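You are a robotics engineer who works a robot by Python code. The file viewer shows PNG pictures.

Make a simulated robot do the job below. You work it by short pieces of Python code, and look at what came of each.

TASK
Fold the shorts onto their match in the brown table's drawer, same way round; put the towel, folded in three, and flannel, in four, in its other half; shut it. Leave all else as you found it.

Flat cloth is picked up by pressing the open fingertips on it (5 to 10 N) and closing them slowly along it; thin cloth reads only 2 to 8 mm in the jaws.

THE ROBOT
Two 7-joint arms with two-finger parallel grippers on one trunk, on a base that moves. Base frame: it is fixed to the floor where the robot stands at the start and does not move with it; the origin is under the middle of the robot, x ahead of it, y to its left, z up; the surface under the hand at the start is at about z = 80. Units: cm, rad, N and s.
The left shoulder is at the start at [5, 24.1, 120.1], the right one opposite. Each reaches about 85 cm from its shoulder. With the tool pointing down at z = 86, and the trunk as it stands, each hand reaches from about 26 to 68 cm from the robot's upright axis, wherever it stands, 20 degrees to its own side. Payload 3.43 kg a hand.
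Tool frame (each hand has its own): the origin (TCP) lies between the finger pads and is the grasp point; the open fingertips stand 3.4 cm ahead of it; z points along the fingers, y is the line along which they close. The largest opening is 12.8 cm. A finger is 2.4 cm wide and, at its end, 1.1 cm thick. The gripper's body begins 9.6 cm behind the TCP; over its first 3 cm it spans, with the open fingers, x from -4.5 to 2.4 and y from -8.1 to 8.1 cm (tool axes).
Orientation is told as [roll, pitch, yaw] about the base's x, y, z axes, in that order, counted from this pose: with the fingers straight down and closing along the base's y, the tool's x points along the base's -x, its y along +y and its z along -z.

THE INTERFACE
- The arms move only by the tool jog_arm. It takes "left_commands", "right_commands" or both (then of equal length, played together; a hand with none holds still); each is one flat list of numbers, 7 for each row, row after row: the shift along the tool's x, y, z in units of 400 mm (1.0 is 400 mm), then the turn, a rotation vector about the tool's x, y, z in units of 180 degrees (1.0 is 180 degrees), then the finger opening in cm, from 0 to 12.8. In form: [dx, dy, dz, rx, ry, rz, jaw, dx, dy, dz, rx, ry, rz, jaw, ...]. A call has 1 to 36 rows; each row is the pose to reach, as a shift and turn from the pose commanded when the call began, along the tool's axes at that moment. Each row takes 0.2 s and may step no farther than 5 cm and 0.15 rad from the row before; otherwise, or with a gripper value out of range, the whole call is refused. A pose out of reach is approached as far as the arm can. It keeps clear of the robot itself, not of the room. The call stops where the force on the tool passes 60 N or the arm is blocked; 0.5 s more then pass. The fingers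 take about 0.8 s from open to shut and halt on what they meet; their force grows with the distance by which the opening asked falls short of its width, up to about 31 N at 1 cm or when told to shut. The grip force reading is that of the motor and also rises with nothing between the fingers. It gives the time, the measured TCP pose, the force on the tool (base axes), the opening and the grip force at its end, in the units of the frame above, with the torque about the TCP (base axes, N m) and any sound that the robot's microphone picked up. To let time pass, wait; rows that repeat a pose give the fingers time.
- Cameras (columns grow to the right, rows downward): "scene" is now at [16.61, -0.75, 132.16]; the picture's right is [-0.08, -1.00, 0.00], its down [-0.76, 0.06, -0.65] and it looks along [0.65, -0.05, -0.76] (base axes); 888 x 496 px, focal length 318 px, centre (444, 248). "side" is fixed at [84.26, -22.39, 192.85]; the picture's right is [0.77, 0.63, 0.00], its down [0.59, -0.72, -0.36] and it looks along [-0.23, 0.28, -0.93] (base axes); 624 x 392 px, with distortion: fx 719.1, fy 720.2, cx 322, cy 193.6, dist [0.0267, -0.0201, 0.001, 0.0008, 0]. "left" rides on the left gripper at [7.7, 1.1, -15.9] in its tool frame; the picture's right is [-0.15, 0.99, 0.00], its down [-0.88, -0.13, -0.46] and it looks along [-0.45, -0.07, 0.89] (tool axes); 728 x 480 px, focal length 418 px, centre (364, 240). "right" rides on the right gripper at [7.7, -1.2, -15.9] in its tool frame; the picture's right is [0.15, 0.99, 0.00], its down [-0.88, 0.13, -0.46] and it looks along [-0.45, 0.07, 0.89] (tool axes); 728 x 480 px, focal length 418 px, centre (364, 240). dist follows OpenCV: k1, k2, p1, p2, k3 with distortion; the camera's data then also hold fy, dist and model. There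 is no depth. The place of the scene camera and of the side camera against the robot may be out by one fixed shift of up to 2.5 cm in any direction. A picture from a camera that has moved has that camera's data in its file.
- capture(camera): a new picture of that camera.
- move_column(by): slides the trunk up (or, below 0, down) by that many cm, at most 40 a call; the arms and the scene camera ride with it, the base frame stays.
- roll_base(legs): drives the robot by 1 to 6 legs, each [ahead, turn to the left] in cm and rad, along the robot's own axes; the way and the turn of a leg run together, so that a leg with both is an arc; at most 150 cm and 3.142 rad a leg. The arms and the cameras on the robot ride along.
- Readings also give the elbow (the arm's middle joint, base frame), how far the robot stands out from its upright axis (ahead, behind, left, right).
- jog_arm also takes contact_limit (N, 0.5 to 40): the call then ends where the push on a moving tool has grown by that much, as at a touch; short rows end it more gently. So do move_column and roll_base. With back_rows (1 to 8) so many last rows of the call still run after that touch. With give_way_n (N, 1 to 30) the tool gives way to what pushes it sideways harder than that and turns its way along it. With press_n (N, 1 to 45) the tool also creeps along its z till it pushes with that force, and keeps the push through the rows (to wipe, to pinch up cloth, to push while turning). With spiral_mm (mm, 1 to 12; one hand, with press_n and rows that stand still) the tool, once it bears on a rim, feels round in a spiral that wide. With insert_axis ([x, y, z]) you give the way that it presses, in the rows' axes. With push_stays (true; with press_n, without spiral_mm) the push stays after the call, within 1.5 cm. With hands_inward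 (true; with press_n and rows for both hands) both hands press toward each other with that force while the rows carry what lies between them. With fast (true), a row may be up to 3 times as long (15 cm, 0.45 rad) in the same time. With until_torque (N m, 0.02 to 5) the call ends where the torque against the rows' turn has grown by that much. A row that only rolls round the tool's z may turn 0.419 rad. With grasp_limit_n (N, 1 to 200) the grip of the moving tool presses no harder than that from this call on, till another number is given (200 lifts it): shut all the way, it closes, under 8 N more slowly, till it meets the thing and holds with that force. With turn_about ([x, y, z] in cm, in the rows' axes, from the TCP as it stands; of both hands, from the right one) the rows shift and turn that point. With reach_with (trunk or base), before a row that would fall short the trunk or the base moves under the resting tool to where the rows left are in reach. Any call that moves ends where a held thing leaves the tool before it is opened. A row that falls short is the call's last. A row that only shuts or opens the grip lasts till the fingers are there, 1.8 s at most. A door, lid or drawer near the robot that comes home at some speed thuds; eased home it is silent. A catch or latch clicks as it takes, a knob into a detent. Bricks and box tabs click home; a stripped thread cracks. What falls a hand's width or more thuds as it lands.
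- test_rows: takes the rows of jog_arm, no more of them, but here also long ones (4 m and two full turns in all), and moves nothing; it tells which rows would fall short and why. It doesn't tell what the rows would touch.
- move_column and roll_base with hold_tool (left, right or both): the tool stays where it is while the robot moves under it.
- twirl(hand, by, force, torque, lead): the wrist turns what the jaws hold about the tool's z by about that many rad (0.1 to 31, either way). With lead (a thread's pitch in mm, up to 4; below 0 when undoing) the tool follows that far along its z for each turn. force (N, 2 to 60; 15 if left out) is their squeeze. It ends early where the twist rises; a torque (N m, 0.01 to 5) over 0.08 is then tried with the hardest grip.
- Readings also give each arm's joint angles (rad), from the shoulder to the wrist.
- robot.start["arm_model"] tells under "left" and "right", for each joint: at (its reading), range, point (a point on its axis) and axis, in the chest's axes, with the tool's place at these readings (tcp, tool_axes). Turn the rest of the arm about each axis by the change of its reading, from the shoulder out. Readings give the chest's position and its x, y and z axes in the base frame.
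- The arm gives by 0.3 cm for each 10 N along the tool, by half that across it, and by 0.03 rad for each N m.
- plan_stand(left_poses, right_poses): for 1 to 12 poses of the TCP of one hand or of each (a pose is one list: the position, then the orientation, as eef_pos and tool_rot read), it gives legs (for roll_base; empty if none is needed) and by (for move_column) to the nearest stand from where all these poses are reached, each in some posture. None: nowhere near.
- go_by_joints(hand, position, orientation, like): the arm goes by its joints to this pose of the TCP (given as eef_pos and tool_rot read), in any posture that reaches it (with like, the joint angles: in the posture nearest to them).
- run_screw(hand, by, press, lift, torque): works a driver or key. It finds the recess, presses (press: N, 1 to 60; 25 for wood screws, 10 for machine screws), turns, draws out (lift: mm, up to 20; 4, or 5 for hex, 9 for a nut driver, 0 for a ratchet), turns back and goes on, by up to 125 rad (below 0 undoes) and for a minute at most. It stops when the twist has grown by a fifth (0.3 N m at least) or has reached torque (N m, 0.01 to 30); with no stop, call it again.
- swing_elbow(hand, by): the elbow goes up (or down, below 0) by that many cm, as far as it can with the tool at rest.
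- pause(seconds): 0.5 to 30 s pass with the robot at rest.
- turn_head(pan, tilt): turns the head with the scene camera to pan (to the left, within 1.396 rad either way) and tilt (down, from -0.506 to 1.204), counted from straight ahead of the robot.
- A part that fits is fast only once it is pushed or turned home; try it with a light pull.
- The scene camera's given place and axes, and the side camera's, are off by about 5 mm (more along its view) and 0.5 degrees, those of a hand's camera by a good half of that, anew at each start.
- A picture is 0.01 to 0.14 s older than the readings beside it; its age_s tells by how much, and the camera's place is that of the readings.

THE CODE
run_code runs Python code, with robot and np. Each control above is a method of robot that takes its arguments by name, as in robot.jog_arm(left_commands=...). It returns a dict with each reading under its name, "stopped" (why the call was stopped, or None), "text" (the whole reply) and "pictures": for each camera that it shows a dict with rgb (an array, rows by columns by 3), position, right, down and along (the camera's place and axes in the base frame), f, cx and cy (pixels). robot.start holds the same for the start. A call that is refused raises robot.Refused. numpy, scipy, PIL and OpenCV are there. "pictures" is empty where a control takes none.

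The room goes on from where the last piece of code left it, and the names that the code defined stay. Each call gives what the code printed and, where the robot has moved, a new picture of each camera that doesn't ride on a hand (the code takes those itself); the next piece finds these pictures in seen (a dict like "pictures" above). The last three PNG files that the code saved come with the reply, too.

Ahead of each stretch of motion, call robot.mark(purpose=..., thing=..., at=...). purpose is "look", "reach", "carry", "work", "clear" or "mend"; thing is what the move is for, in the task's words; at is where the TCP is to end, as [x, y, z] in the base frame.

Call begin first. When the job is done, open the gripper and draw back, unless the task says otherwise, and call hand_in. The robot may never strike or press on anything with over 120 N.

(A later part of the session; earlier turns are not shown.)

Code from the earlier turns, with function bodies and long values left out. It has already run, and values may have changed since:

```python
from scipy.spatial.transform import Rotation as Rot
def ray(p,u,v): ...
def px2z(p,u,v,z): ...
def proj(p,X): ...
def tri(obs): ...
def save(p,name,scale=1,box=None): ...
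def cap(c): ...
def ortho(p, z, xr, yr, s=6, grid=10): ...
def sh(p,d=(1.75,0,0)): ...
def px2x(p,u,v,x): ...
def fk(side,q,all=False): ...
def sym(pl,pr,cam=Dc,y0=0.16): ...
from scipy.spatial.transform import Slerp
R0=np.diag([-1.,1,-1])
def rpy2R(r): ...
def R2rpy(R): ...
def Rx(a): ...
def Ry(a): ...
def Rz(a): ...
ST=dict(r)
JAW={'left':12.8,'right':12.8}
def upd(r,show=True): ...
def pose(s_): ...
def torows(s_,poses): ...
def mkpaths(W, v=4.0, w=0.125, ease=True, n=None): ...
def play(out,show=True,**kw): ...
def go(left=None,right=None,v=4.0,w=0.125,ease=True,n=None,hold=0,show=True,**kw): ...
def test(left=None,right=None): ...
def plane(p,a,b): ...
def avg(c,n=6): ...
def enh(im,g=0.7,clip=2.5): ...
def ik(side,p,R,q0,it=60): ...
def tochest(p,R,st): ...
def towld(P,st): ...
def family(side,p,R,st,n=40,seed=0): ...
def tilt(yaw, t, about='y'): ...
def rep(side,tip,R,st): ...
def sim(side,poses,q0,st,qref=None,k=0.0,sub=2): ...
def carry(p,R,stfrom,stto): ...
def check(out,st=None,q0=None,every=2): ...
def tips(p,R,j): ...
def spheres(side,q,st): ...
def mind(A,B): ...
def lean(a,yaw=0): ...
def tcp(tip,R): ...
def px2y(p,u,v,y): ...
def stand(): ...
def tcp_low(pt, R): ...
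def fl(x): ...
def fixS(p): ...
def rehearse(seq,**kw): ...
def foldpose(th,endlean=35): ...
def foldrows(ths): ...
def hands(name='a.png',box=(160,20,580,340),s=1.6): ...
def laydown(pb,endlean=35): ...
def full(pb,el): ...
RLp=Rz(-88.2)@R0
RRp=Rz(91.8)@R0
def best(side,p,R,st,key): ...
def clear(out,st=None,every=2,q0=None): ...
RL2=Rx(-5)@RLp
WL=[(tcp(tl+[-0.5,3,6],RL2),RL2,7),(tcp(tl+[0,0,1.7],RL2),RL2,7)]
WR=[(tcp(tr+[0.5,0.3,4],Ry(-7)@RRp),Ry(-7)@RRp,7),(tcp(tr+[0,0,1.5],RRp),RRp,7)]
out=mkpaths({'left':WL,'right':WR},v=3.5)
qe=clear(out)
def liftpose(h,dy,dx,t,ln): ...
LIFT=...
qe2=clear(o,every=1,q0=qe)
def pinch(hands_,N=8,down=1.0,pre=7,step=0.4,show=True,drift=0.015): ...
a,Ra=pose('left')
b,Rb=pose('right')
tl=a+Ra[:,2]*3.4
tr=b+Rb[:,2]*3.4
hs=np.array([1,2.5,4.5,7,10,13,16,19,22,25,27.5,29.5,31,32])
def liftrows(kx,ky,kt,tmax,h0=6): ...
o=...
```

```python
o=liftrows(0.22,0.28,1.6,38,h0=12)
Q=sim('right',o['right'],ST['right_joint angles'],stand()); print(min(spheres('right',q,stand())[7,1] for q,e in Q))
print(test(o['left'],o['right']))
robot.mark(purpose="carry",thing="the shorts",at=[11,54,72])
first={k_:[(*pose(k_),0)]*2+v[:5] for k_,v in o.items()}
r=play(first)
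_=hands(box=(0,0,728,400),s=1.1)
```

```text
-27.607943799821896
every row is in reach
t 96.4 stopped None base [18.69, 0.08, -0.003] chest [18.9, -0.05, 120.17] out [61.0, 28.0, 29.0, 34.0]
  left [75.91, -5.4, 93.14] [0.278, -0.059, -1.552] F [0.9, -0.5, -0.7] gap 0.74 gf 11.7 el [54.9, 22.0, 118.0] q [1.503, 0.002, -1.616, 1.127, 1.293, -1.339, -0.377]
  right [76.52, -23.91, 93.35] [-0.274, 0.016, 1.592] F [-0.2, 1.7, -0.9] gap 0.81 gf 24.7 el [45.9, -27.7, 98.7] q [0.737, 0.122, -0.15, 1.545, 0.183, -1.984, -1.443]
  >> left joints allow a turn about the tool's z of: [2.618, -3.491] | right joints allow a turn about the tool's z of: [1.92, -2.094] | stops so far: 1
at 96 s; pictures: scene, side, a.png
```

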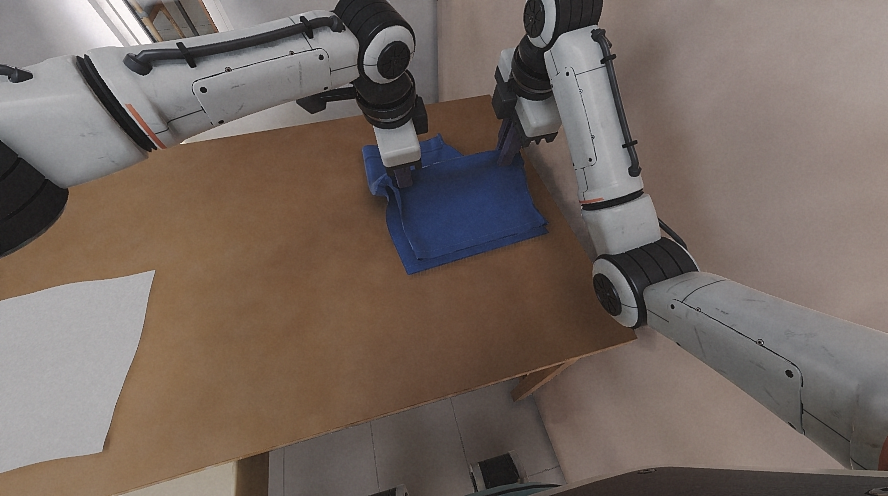

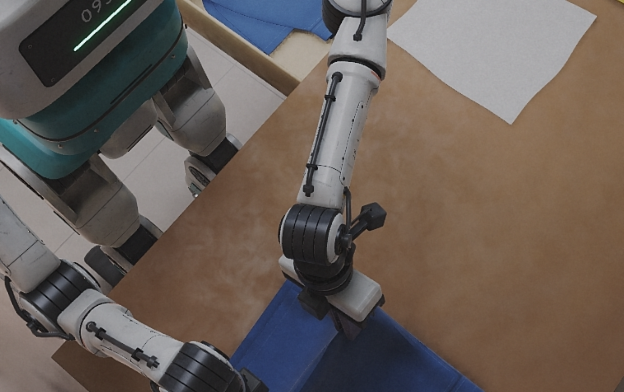

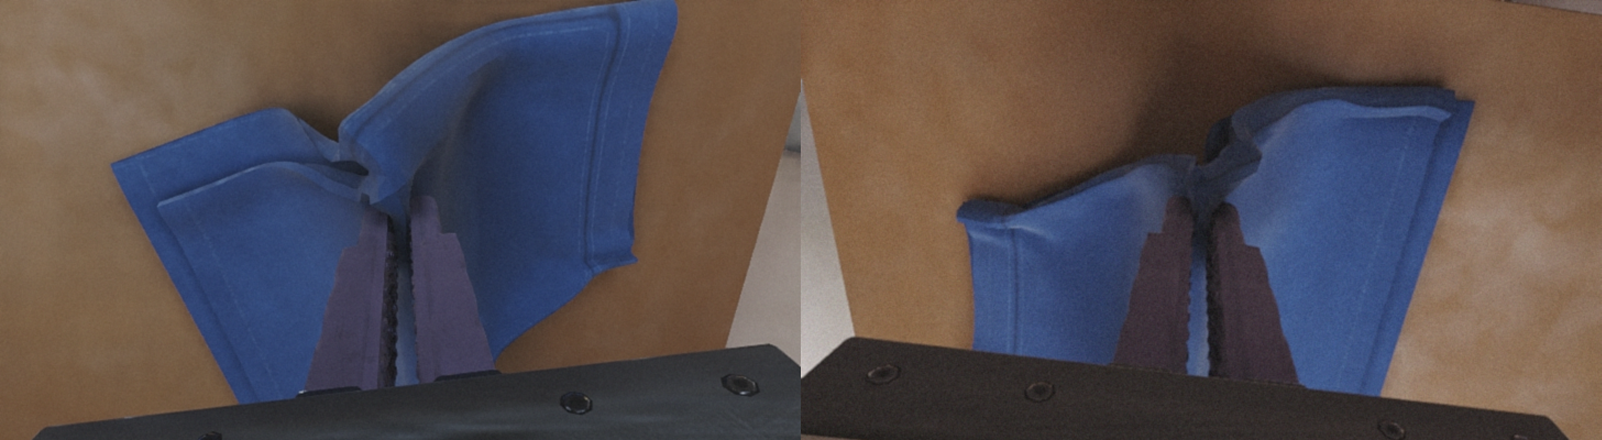

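```python
rest={k_:v[5:] for k_,v in o.items()}
r=play(rest)
_=hands(box=(0,0,728,400),s=1.1)
```

```text
t 99.0 stopped None base [18.69, 0.08, -0.003] chest [18.89, -0.06, 120.08] out [64.0, 28.0, 41.0, 33.0]
  left [78.49, 8.03, 115.32] [0.656, -0.016, -1.548] F [0.8, 0.0, -0.3] gap 0.74 gf 12.1 el [51.8, 34.9, 128.5] q [1.862, 0.424, -1.513, 1.599, 1.234, -1.489, -0.361]
  right [78.97, -10.27, 115.5] [-0.66, 0.017, 1.6] F [-0.1, 0.3, -2.2] gap 0.78 gf 24.5 el [53.5, -26.6, 111.3] q [1.229, 0.11, -0.578, 1.609, 0.431, -2.014, -0.953]
  >> left joints allow a turn about the tool's z of: [2.618, -3.84] | right joints allow a turn about the tool's z of: [3.84, -2.443] | stops so far: 1
at 99 s; pictures: scene, side, a.png
```

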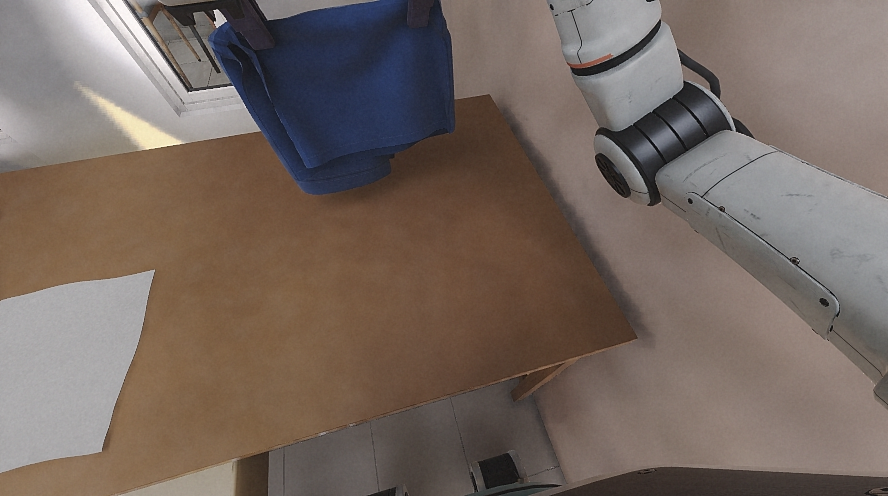

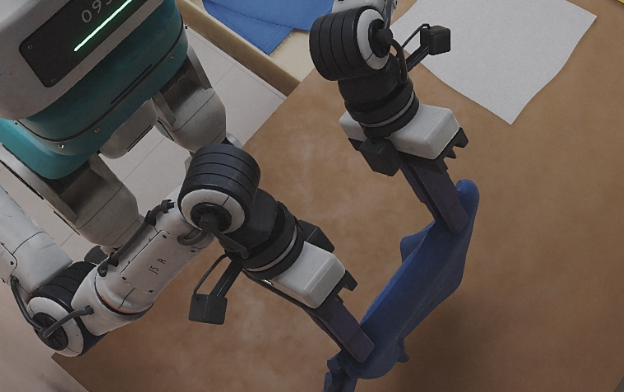

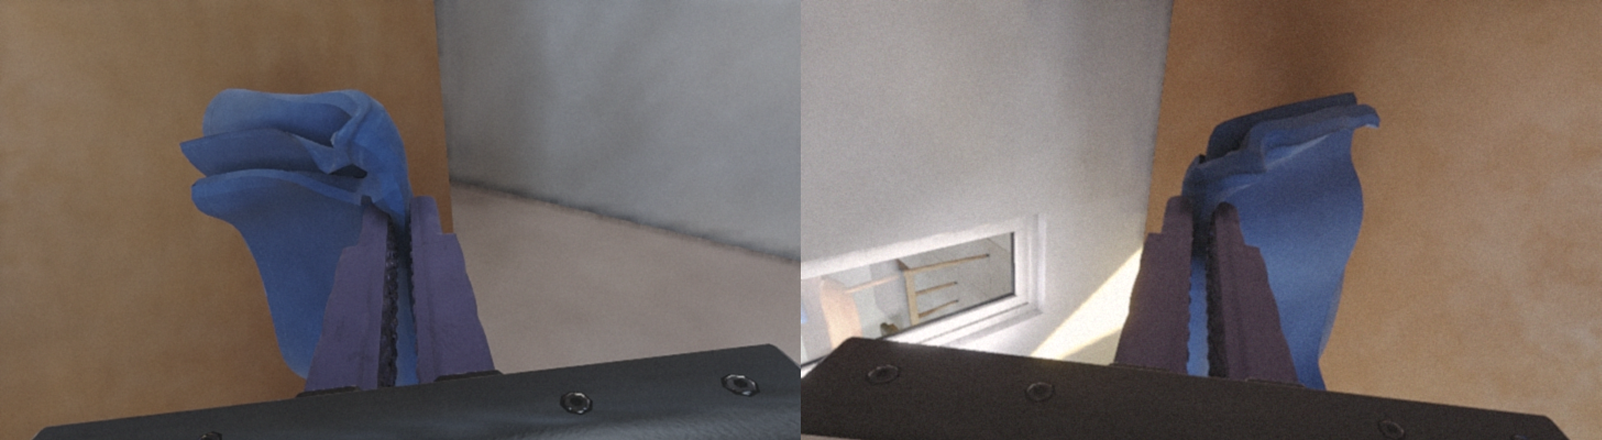

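```python
S11=fixS(avg('scene',3)); a=avg('left',3); b=avg('right',3); D11=sh(avg('side',3))
save(enh(S11['rgb'][0:220,190:480]),'a.png',4); save(np.hstack([enh(a['rgb'][40:340,120:440]),enh(b['rgb'][40:340,290:610])]),'b.png',2.5)
for s_ in('left','right'):
    p_,R1=pose(s_); print(s_,p_+R1[:,2]*3.4)
print('outer leg inner corner',tri([(S11,306,168),(a,192/1.1,190/1.1)]))
print('inner leg inner corner',tri([(S11,299,184),(a,180/1.1,145/1.1)]))
print('waist centre',tri([(S11,308,193),(a,204/1.1,128/1.1)]))
print('outer leg outer corner',tri([(S11,452,131),(b,(1378-801)/1.1,124/1.1)]))
print('inner leg outer corner',tri([(S11,455,131),(b,(1353-801)/1.1,93/1.1)]))
```

```text
left [ 80.56   8.03 112.63]
right [ 81.06 -10.25 112.81]
outer leg inner corner (array([75.38,  8.57, 97.74]), [0.20357650246076409, 0.2035765024607534])
inner leg inner corner (array([76.24, 10.86, 94.17]), [0.2412441630656868, 0.24124416306568494])
waist centre (array([79.28, 11.08, 89.09]), [0.3793556203404386, 0.3793556203404386])
outer leg outer corner (array([ 79.59, -14.57,  96.67]), [0.2380800845749872, 0.23808008457498184])
inner leg outer corner (array([ 82.71, -15.93,  94.18]), [0.338186792670232, 0.3381867926702322])
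at 102 s; pictures: a.png, b.png
```

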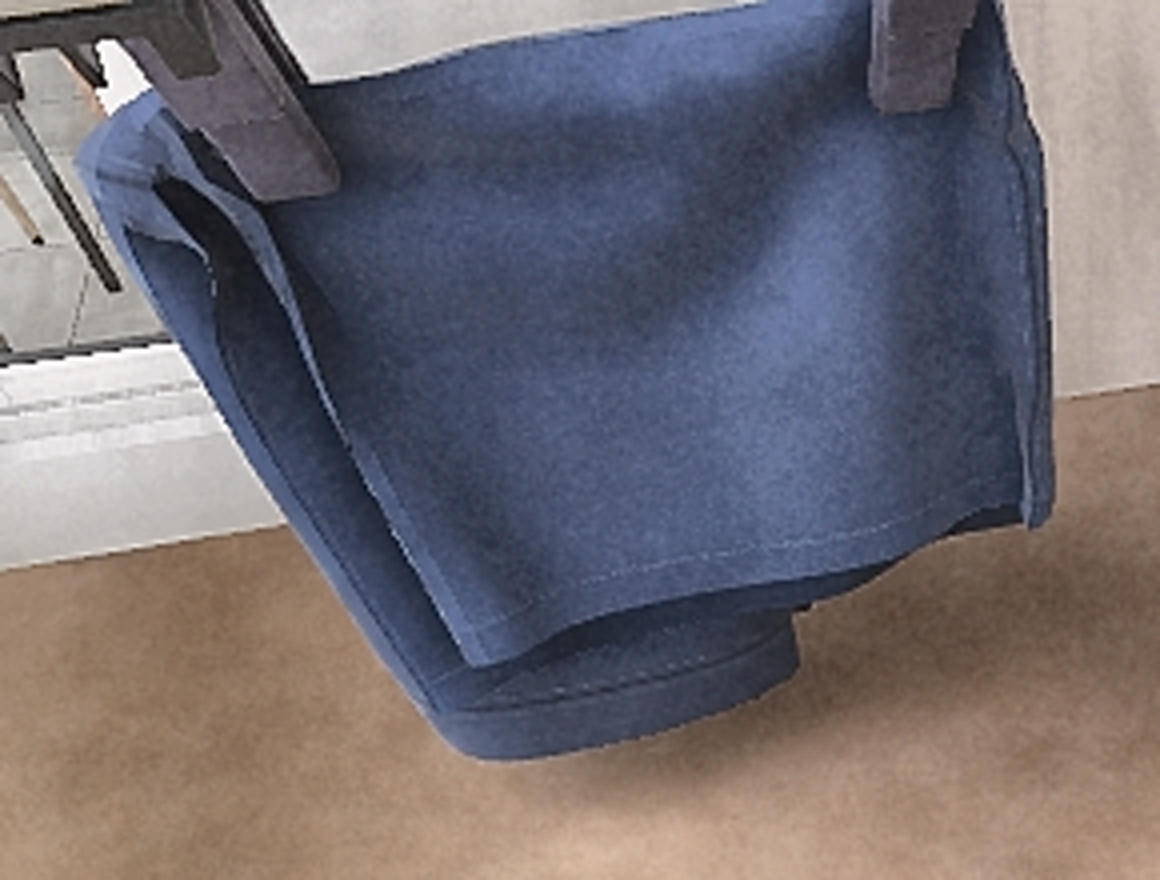

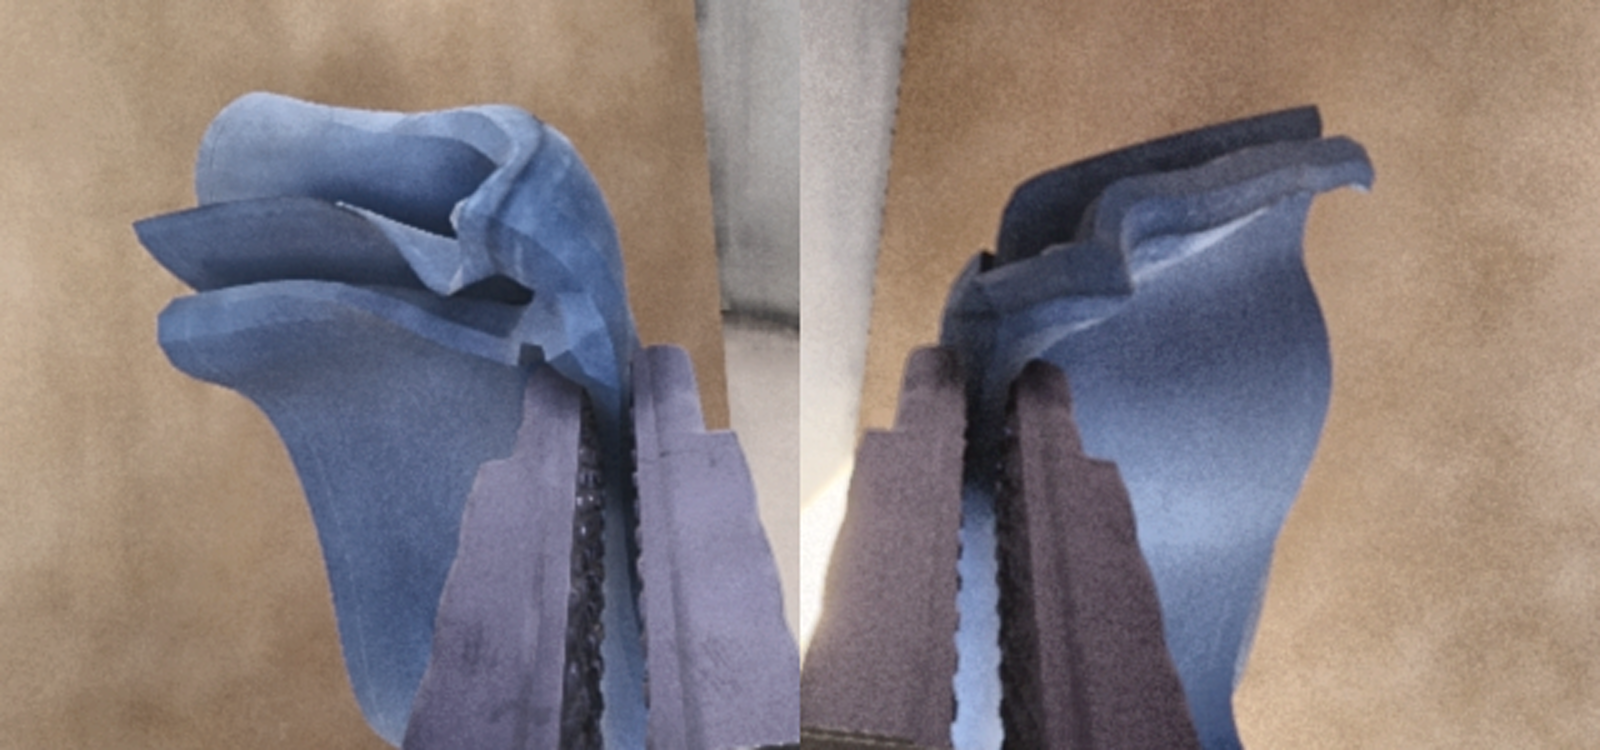

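```python
stP=(-7.6,13.2,40,120.1)
RLd=Rz(-89.3)@R0; RRd=Rz(90.7)@R0
YL,YR=54.1,35.75
def place(x,z,t):
    RL_=Ry(-t)@RLd; RR_=Ry(-t)@RRd
    return (tcp([x-0.23,YL,z],RL_),RL_,0),(tcp([x,YR,z],RR_),RR_,0)
PL=[(39,108,25),(38.5,98,14),(38.3,90.5,10),(35.5,87,10),(33,84.8,10),(27.5,82.5,10),(22,77.5,10),(16.5,72.5,9),(12,68.4,6)]
o={'left':[place(*x)[0] for x in PL],'right':[place(*x)[1] for x in PL]}
# rows in the robot's own frame, with a first stretch from where the hands are now
L0=carry(*pose('left'),stand(),stP); R0_=carry(*pose('right'),stand(),stP); print(L0[0],R0_[0])
def blend(A,B,n): 
    sl=Slerp([0,1],Rot.from_matrix([A[1],B[1]])); return [(A[0]+(B[0]-A[0])*f,sl(f).as_matrix(),0) for f in np.linspace(0,1,n+1)[1:]]
o={'left':blend(L0,o['left'][0],4)+o['left'][1:],'right':blend(R0_,o['right'][0],4)+o['right'][1:]}
qe=clear(o,stP,every=1); print(qe)
print(test([(*carry(p_,R1,stP,stand()),0) for p_,R1,j in o['left']],[(*carry(p_,R1,stP,stand()),0) for p_,R1,j in o['right']]))
```

```text
[ 32.72  57.83 115.34] [ 44.89  44.15 115.52]
0 L [ 33.88  56.9  114.28] el [ -4.75  61.26 127.75] e0.0 | R [ 43.06  42.05 114.41] el [ 39.17  11.94 116.06] e0.0 gap 6.5 wall -8.1
1 L [ 35.03  55.96 113.21] el [ -4.08  61.11 126.94] e0.0 | R [ 41.23  39.95 113.3 ] el [ 40.13  10.53 119.89] e0.0 gap 6.2 wall -8.1
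2 L [ 36.18  55.03 112.15] el [ -2.95  60.62 126.15] e0.0 | R [ 39.4   37.85 112.19] el [ 40.28   9.87 122.82] e0.0 gap 6.5 wall -8.1
3 L [ 37.33  54.1  111.08] el [ -1.34  59.69 125.41] e0.0 | R [ 37.56  35.75 111.08] el [ 40.17   9.53 124.82] e0.0 gap 7.3 wall -8.1
4 L [ 37.45  54.1  101.3 ] el [  1.94  57.51 121.89] e0.0 | R [ 37.68  35.75 101.3 ] el [ 41.24   7.61 119.08] e0.0 gap 7.3 wall -8.1
5 L [37.48 54.1  93.85] el [  3.4   56.06 118.47] e0.0 | R [37.71 35.75 93.85] el [ 41.15   6.7  115.29] e0.0 gap 7.3 wall -8.1
6 L [34.68 54.1  90.35] el [  0.97  58.23 116.84] e0.0 | R [34.91 35.75 90.35] el [ 40.58   7.31 113.4 ] e0.0 gap 7.3 wall -8.1
7 L [32.18 54.1  88.15] el [ -1.12  59.74 115.89] e0.0 | R [32.41 35.75 88.15] el [ 39.99   8.05 112.08] e0.0 gap 7.3 wall -8.1
8 L [26.68 54.1  85.85] el [ -5.69  62.38 115.14] e0.0 | R [26.91 35.75 85.85] el [ 38.53  10.14 110.19] e0.0 gap 7.3 wall -8.1
9 L [21.18 54.1  80.85] el [ -9.93  63.7  113.19] e0.0 | R [21.41 35.75 80.85] el [ 35.93  12.31 106.94] e0.0 gap 7.3 wall -8.1
10 L [15.74 54.1  75.86] el [-13.52  64.15 111.4 ] e0.0 | R [15.97 35.75 75.86] el [ 32.61  14.06 103.69] e0.0 gap 7.3 wall -8.1
11 L [11.41 54.1  71.78] el [-15.3   64.01 110.03] e0.0 | R [11.64 35.75 71.78] el [ 29.81  14.7  101.19] e0.0 gap 7.3 wall -8.1
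{'left': array([ 1.16,  0.75, -1.87,  1.75,  1.07, -0.99, -1.07]), 'right': array([ 0.93,  0.02, -1.78,  1.6 ,  0.84, -1.49,  0.83])}
every row is in reach
at 102 s; pictures: scene, side
```

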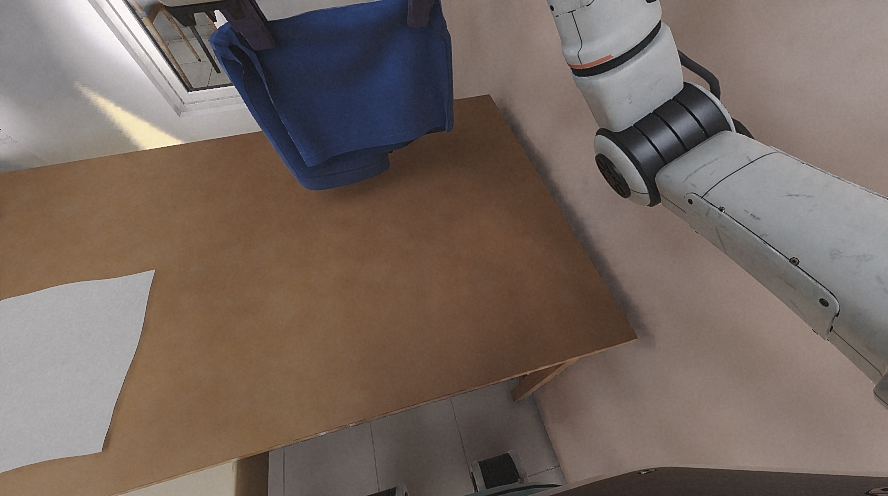

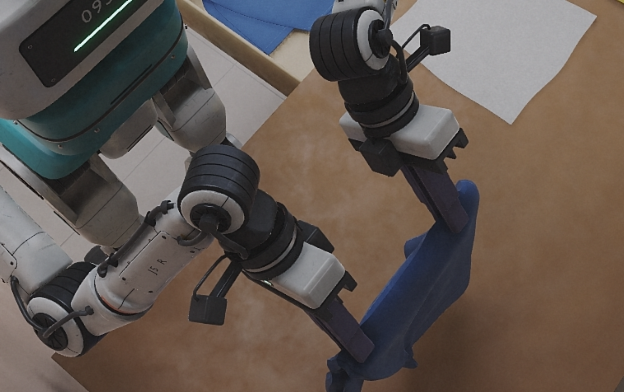

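```python
robot.mark(purpose="carry",thing="the shorts",at=[11.4,54.1,71.8])
r=upd(robot.roll_base(legs=[[-37.7,0.0],[0.0,1.015],[17.5,-0.314]]))
if not r['stopped']: r=upd(robot.turn_head(pan=0.1,tilt=1.05),False)
_=hands(box=(0,0,728,400),s=1.1)
```

```text
t 108.7 stopped None base [-7.62, 13.08, 0.705] chest [-7.55, 13.23, 120.08] out [64.0, 28.0, 41.0, 33.0]
  left [32.63, 58.0, 115.24] [0.661, -0.016, -0.836] F [-0.7, 0.6, -1.2] gap 0.74 gf 12.2 el [-5.1, 61.1, 128.5] q [1.859, 0.421, -1.515, 1.6, 1.225, -1.492, -0.351]
  right [44.86, 44.4, 115.48] [-0.663, 0.016, 2.307] F [-1.5, 0.4, -1.8] gap 0.78 gf 24.2 el [36.0, 15.4, 111.2] q [1.227, 0.112, -0.576, 1.613, 0.431, -2.011, -0.955]
  >> stops so far: 1
at 110 s; pictures: scene, side, a.png
```

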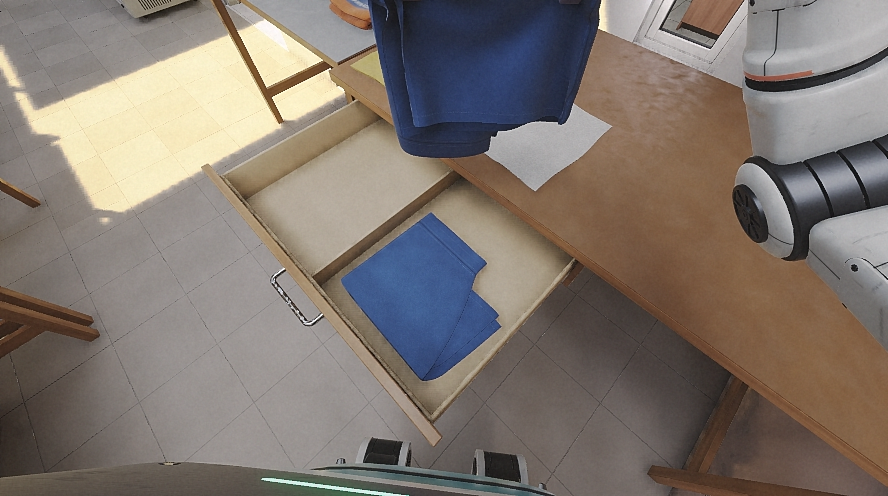

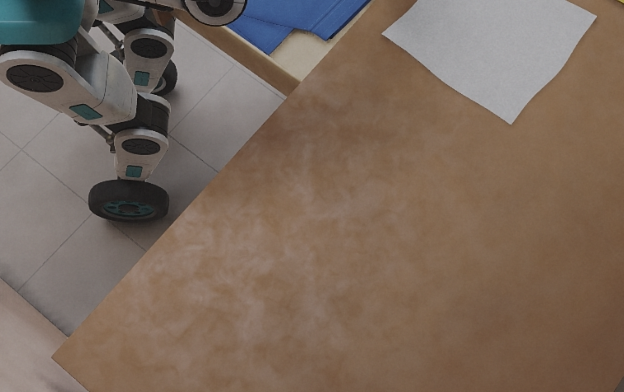

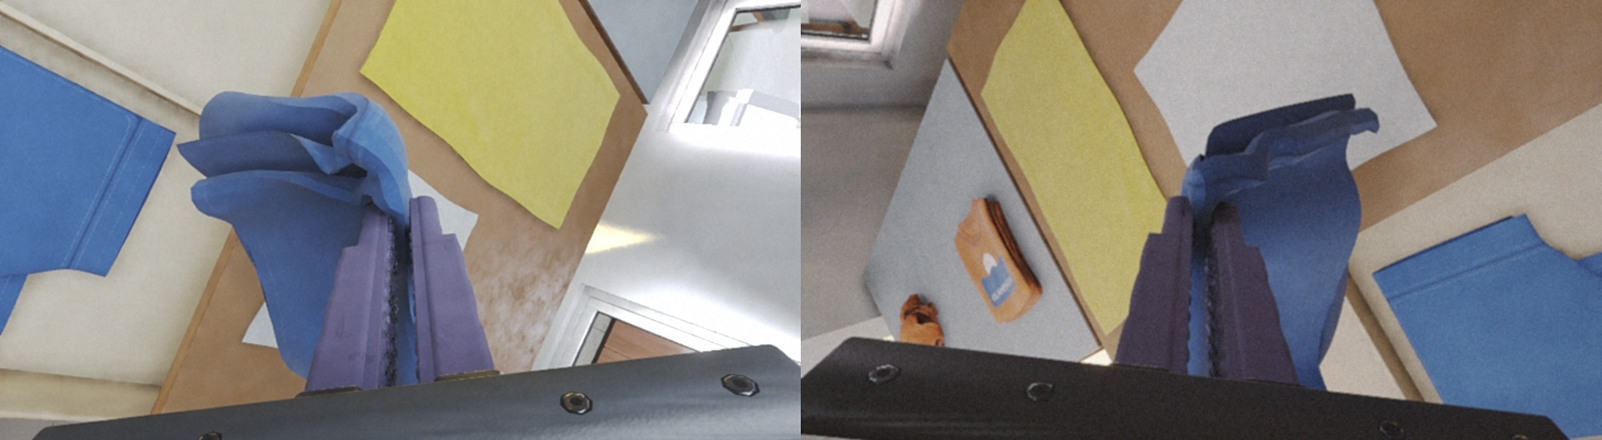

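```python
S12raw=avg('scene',3); S12=fixS(S12raw); a=avg('left',3); b=avg('right',3)
print('legs',[px2z(S12,u,v,0) for u,v in[(97,335),(92,320),(38,205)]])
print('waist centre corner',tri([(a,176/1.1,134/1.1),(b,(1373-801)/1.1,273/1.1)]),tri([(S12,432,212.5),(a,176/1.1,134/1.1),(b,(1373-801)/1.1,273/1.1)]))
print('waist outer corner',tri([(a,106/1.1,276/1.1),(b,(1524-801)/1.1,213/1.1)]),tri([(S12,487,263),(a,106/1.1,276/1.1),(b,(1524-801)/1.1,213/1.1)]))
print('scene only',[px2z(S12,u,v,66) for u,v in[(432,212.5),(487,263),(341,281),(424,381),(501,326)]])
print('handle',px2z(S12,303,325,69.6),px2z(S12,272,279,69.6),'front top',[px2z(S12,u,v,77.1) for u,v in[(435,446),(441,438),(203,167),(209,164)]])
save(enh(ortho(S12,66.3,(-5,52),(18,105),12,5)),'o1.png')
save(ortho(S12,0,(-90,60),(-45,160),5,20),'o2.png')
```

```text
legs [array([-73.39, 147.65,   0.  ]), array([-72.98, 155.96,   0.  ]), array([-74.76, 241.36,   0.  ])]
waist centre corner (array([35.52, 60.19, 66.71]), [0.13367843371468263, 0.1336784337146921]) (array([35.44, 60.31, 66.44]), [0.21520973252233908, 0.20490799493803918, 0.1680161640092429])
waist outer corner (array([34.99, 41.34, 67.06]), [0.1563707724954139, 0.15637077249541972]) (array([34.87, 41.38, 66.52]), [0.3238048541221779, 0.3062354480277712, 0.21480462345110285])
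scene only [array([35.46, 60.66, 66.  ]), array([34.79, 41.63, 66.  ]), array([ 8.39, 61.02, 66.  ]), array([ 7.72, 33.15, 66.  ]), array([26.08, 29.93, 66.  ])]
handle [-2.46 56.42 69.6 ] [-1.88 69.39 69.6 ] front top [array([ 2.55, 24.25, 77.1 ]), array([ 3.84, 24.36, 77.1 ]), array([ 1.64, 99.76, 77.1 ]), array([ 3.01, 99.72, 77.1 ])]
at 111 s; pictures: o1.png, o2.png
```

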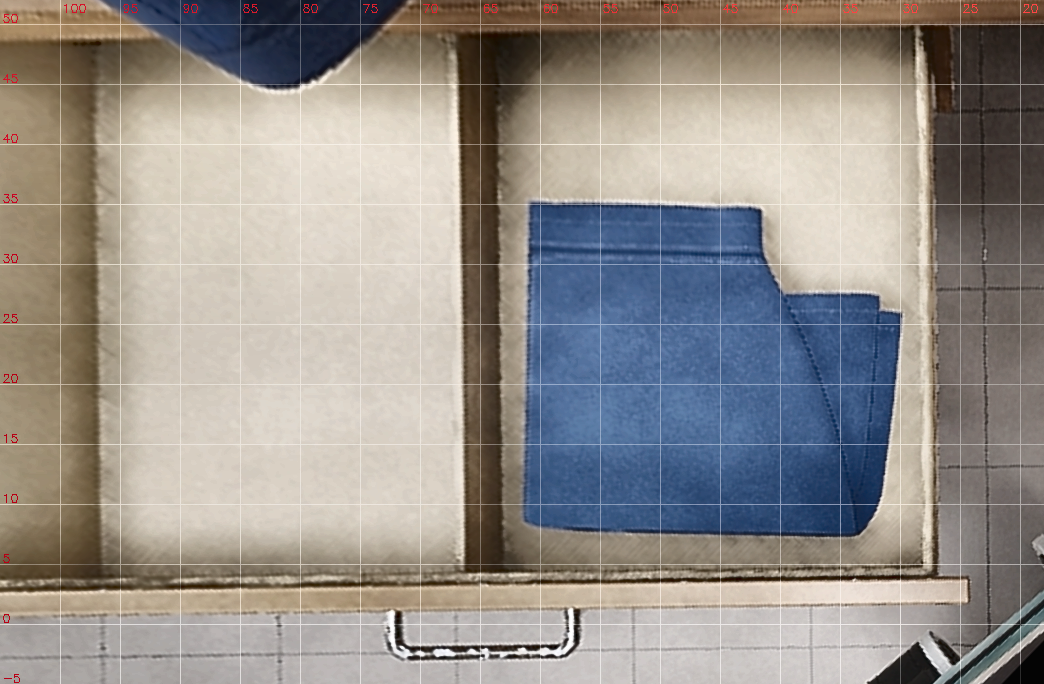

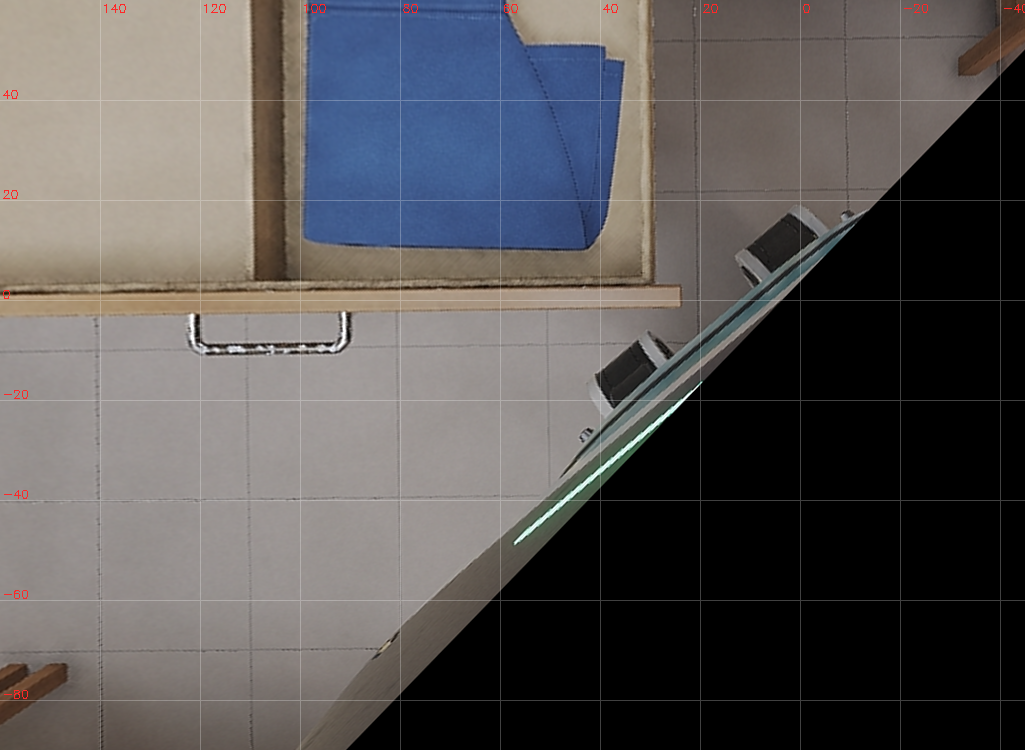

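```python
YL,YR=54.0,35.65
W=[place(38.3,107,24),place(38.0,97,11),place(38.0,91.8,7)]
out=mkpaths({'left':[w[0] for w in W],'right':[w[1] for w in W]},v=2.2,w=0.07)
tt=test(out['left'],out['right']); print(tt,len(out['left'])); _=clear(out,every=5)
if 'every' in tt:
    r=play(out)
    a,b=hands(box=(0,0,728,400),s=1.1)
```

```text
every row is in reach 20
0 L [ 32.9   57.78 115.22] el [ -4.94  61.1  128.44] e0.0 | R [ 44.4   43.88 115.45] el [ 37.37  14.26 112.48] e0.0 gap 7.1 wall -7.9
5 L [ 35.14  55.27 113.97] el [ -3.59  60.62 127.44] e0.0 | R [ 39.34  38.42 114.14] el [ 40.85   9.37 121.63] e0.0 gap 6.3 wall -7.9
10 L [ 36.54  54.03 110.84] el [ -1.96  60.06 125.41] e0.0 | R [ 36.98  35.72 110.87] el [ 40.58   9.4  124.22] e0.0 gap 7.3 wall -7.9
15 L [ 37.08  54.   101.41] el [  2.22  57.16 122.01] e0.0 | R [ 37.3   35.65 101.41] el [ 41.48   7.6  118.78] e0.0 gap 7.3 wall -7.9
19 L [37.36 54.   95.17] el [  4.42  54.87 119.24] e0.0 | R [37.59 35.65 95.17] el [ 41.48   6.52 115.49] e0.0 gap 7.3 wall -7.9
t 115.4 stopped None base [-7.59, 13.1, 0.705] chest [-7.51, 13.26, 119.93] out [67.0, 28.0, 30.0, 43.0]
  left [37.31, 53.98, 95.13] [0.122, 0.0, -1.559] F [-0.1, -0.2, -1.9] gap 0.74 gf 11.3 el [4.4, 55.0, 119.0] q [1.539, 0.065, -1.557, 0.867, 1.525, -1.438, -1.456]
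  right [37.61, 35.66, 95.18] [-0.122, 0.0, 1.585] F [-1.0, 1.5, 1.1] gap 0.74 gf 23.9 el [41.8, 6.4, 118.8] q [1.531, 0.496, -1.559, 1.667, 1.417, -1.602, 0.288]
  >> left joints allow a turn about the tool's z of: [1.396, -4.363] | right joints allow a turn about the tool's z of: [2.793, -3.316] | stops so far: 1
at 115 s; pictures: scene, side, a.png
```

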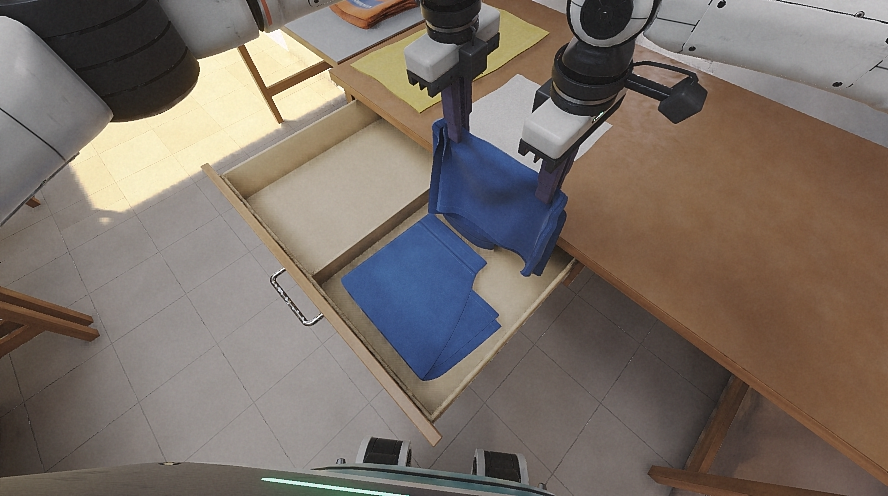

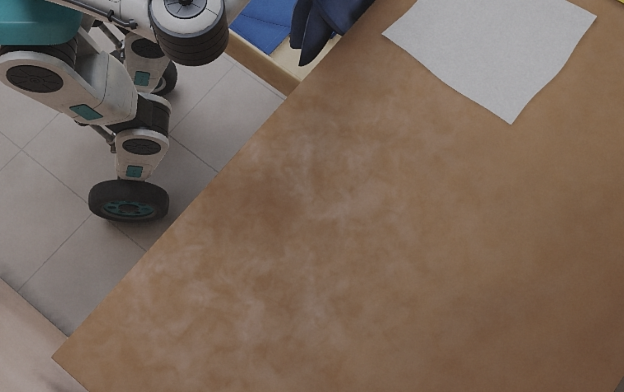

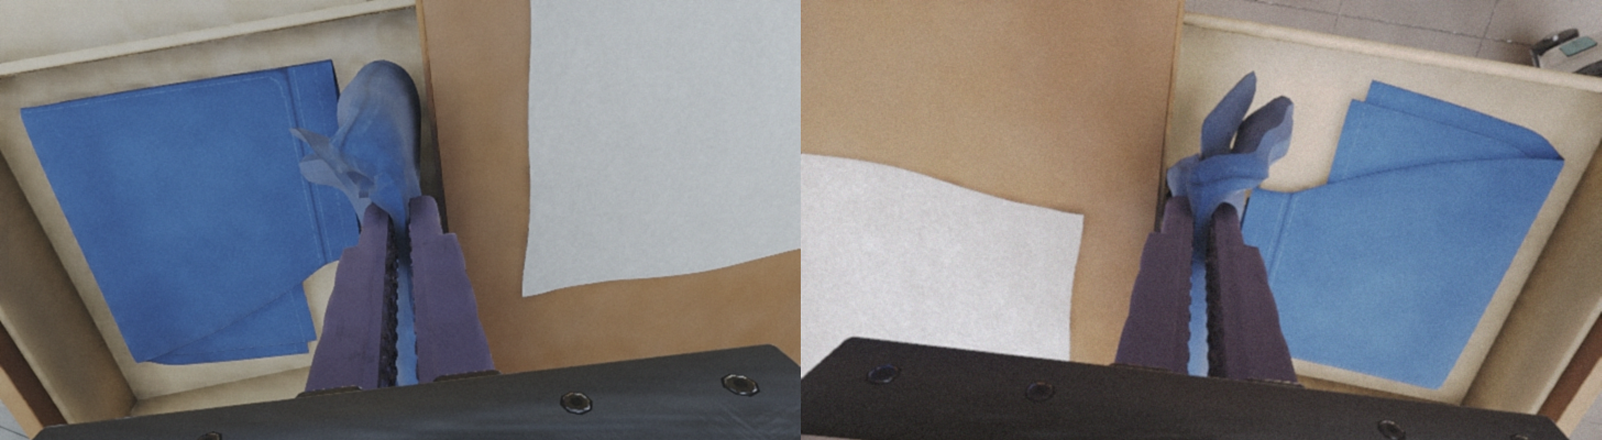

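```python
S13=fixS(avg('scene',2)); a=cap('left'); b=cap('right'); D13=sh(cap('side'))
save(enh(S13['rgb'][100:300,400:600]),'a.png',5); save(np.hstack([enh(a['rgb'][30:230,230:430]),enh(b['rgb'][30:230,300:500]),enh(D13['rgb'][0:200,220:420])]),'b.png',2.6)
print('outer leg outer corner',tri([(S13,526,276),(b,(1287-801)/1.1,98/1.1)]),tri([(D13,294,49),(b,(1287-801)/1.1,98/1.1)]))
print('inner leg outer corner',tri([(S13,538,276),(b,(1253-801)/1.1,72/1.1)]),tri([(D13,301,65),(b,(1253-801)/1.1,72/1.1)]))
print('inner corners',tri([(S13,441,213),(a,300/1.1,165/1.1)]),tri([(S13,434,213),(a,290/1.1,128/1.1)]))
```

```text
outer leg outer corner (array([34.34, 31.98, 73.98]), [0.34578229585724046, 0.3457822958572486]) (array([34.64, 31.73, 75.1 ]), [0.284208284897848, 0.2842082848978443])
inner leg outer corner (array([37.25, 30.69, 71.76]), [0.2561467215943697, 0.2561467215943695]) (array([37.42, 30.48, 73.82]), [0.24160536508852418, 0.24160536508852387])
inner corners (array([31.99, 53.65, 75.86]), [0.026589095818894362, 0.026589095818889314]) (array([31.79, 55.97, 73.75]), [0.18320920482819297, 0.18320920482820577])
at 117 s; pictures: a.png, b.png
```

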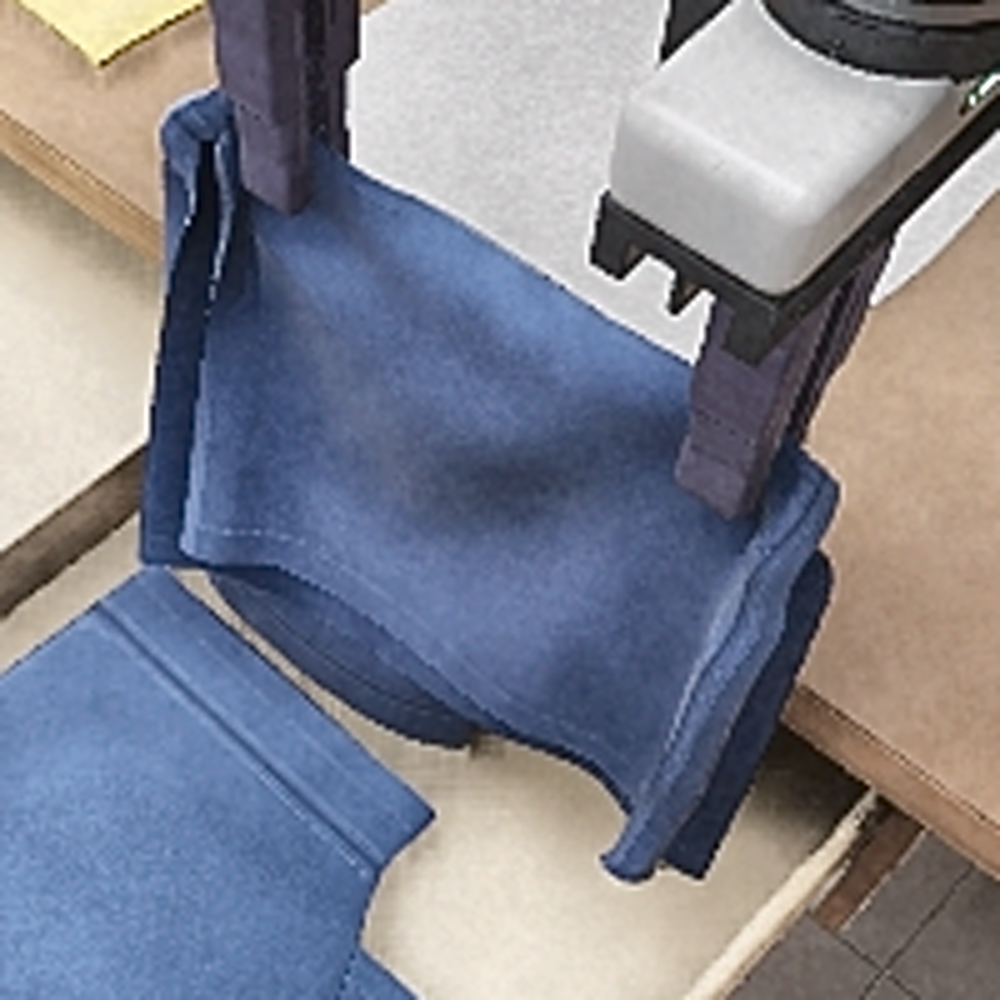

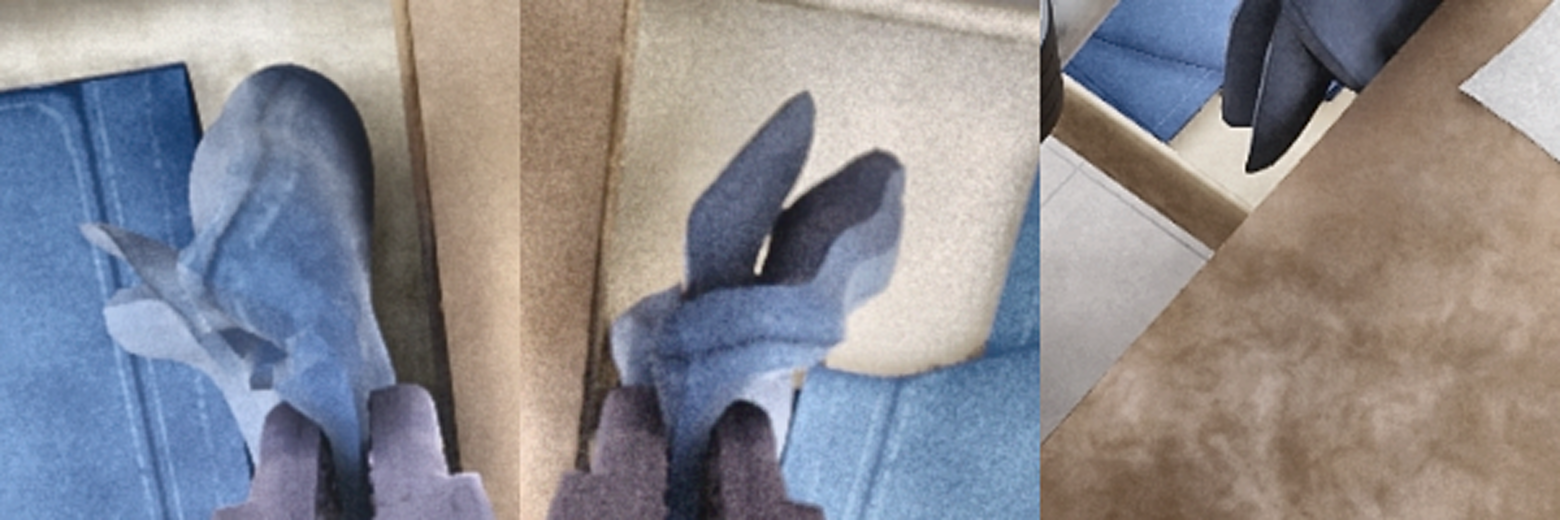

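```python
YL,YR=54.1,35.6
PL=[(37.9,90.6,7),(37.6,88.6,7),(36.9,86.4,8),(35.7,84.3,9),(33.9,82.6,10),(31.5,81.4,11),(28.9,80.5,12),(26.6,79.6,13),(25.2,78.8,13)]
o={'left':[place(*x)[0] for x in PL],'right':[place(*x)[1] for x in PL]}
tt=test(o['left'],o['right']); print(tt)
if 'every' in tt:
    r=play(o)
    a,b=hands(box=(0,0,728,400),s=1.1)
    save(enh(cap('scene')['rgb'][140:400,320:580]),'b.png',4)
```

```text
every row is in reach
t 119.3 stopped None base [-7.59, 13.1, 0.705] chest [-7.51, 13.24, 120.07] out [56.0, 28.0, 45.0, 35.0]
  left [24.19, 54.02, 82.21] [0.227, -0.005, -1.559] F [-0.3, -1.5, 0.2] gap 0.74 gf 12.4 el [-8.6, 63.2, 113.4] q [1.333, 0.557, -1.719, 1.606, 1.26, -1.101, -1.133]
  right [24.38, 35.55, 82.11] [-0.227, 0.002, 1.581] F [1.4, 1.7, -0.3] gap 0.74 gf 23.3 el [37.8, 12.9, 111.4] q [1.295, 0.239, -1.772, 1.803, 1.079, -1.539, 0.761]
  >> left joints allow a turn about the tool's z of: [1.92, -5.061] | right joints allow a turn about the tool's z of: [2.618, -3.84] | stops so far: 1
at 120 s; pictures: scene, side, a.png, b.png
```

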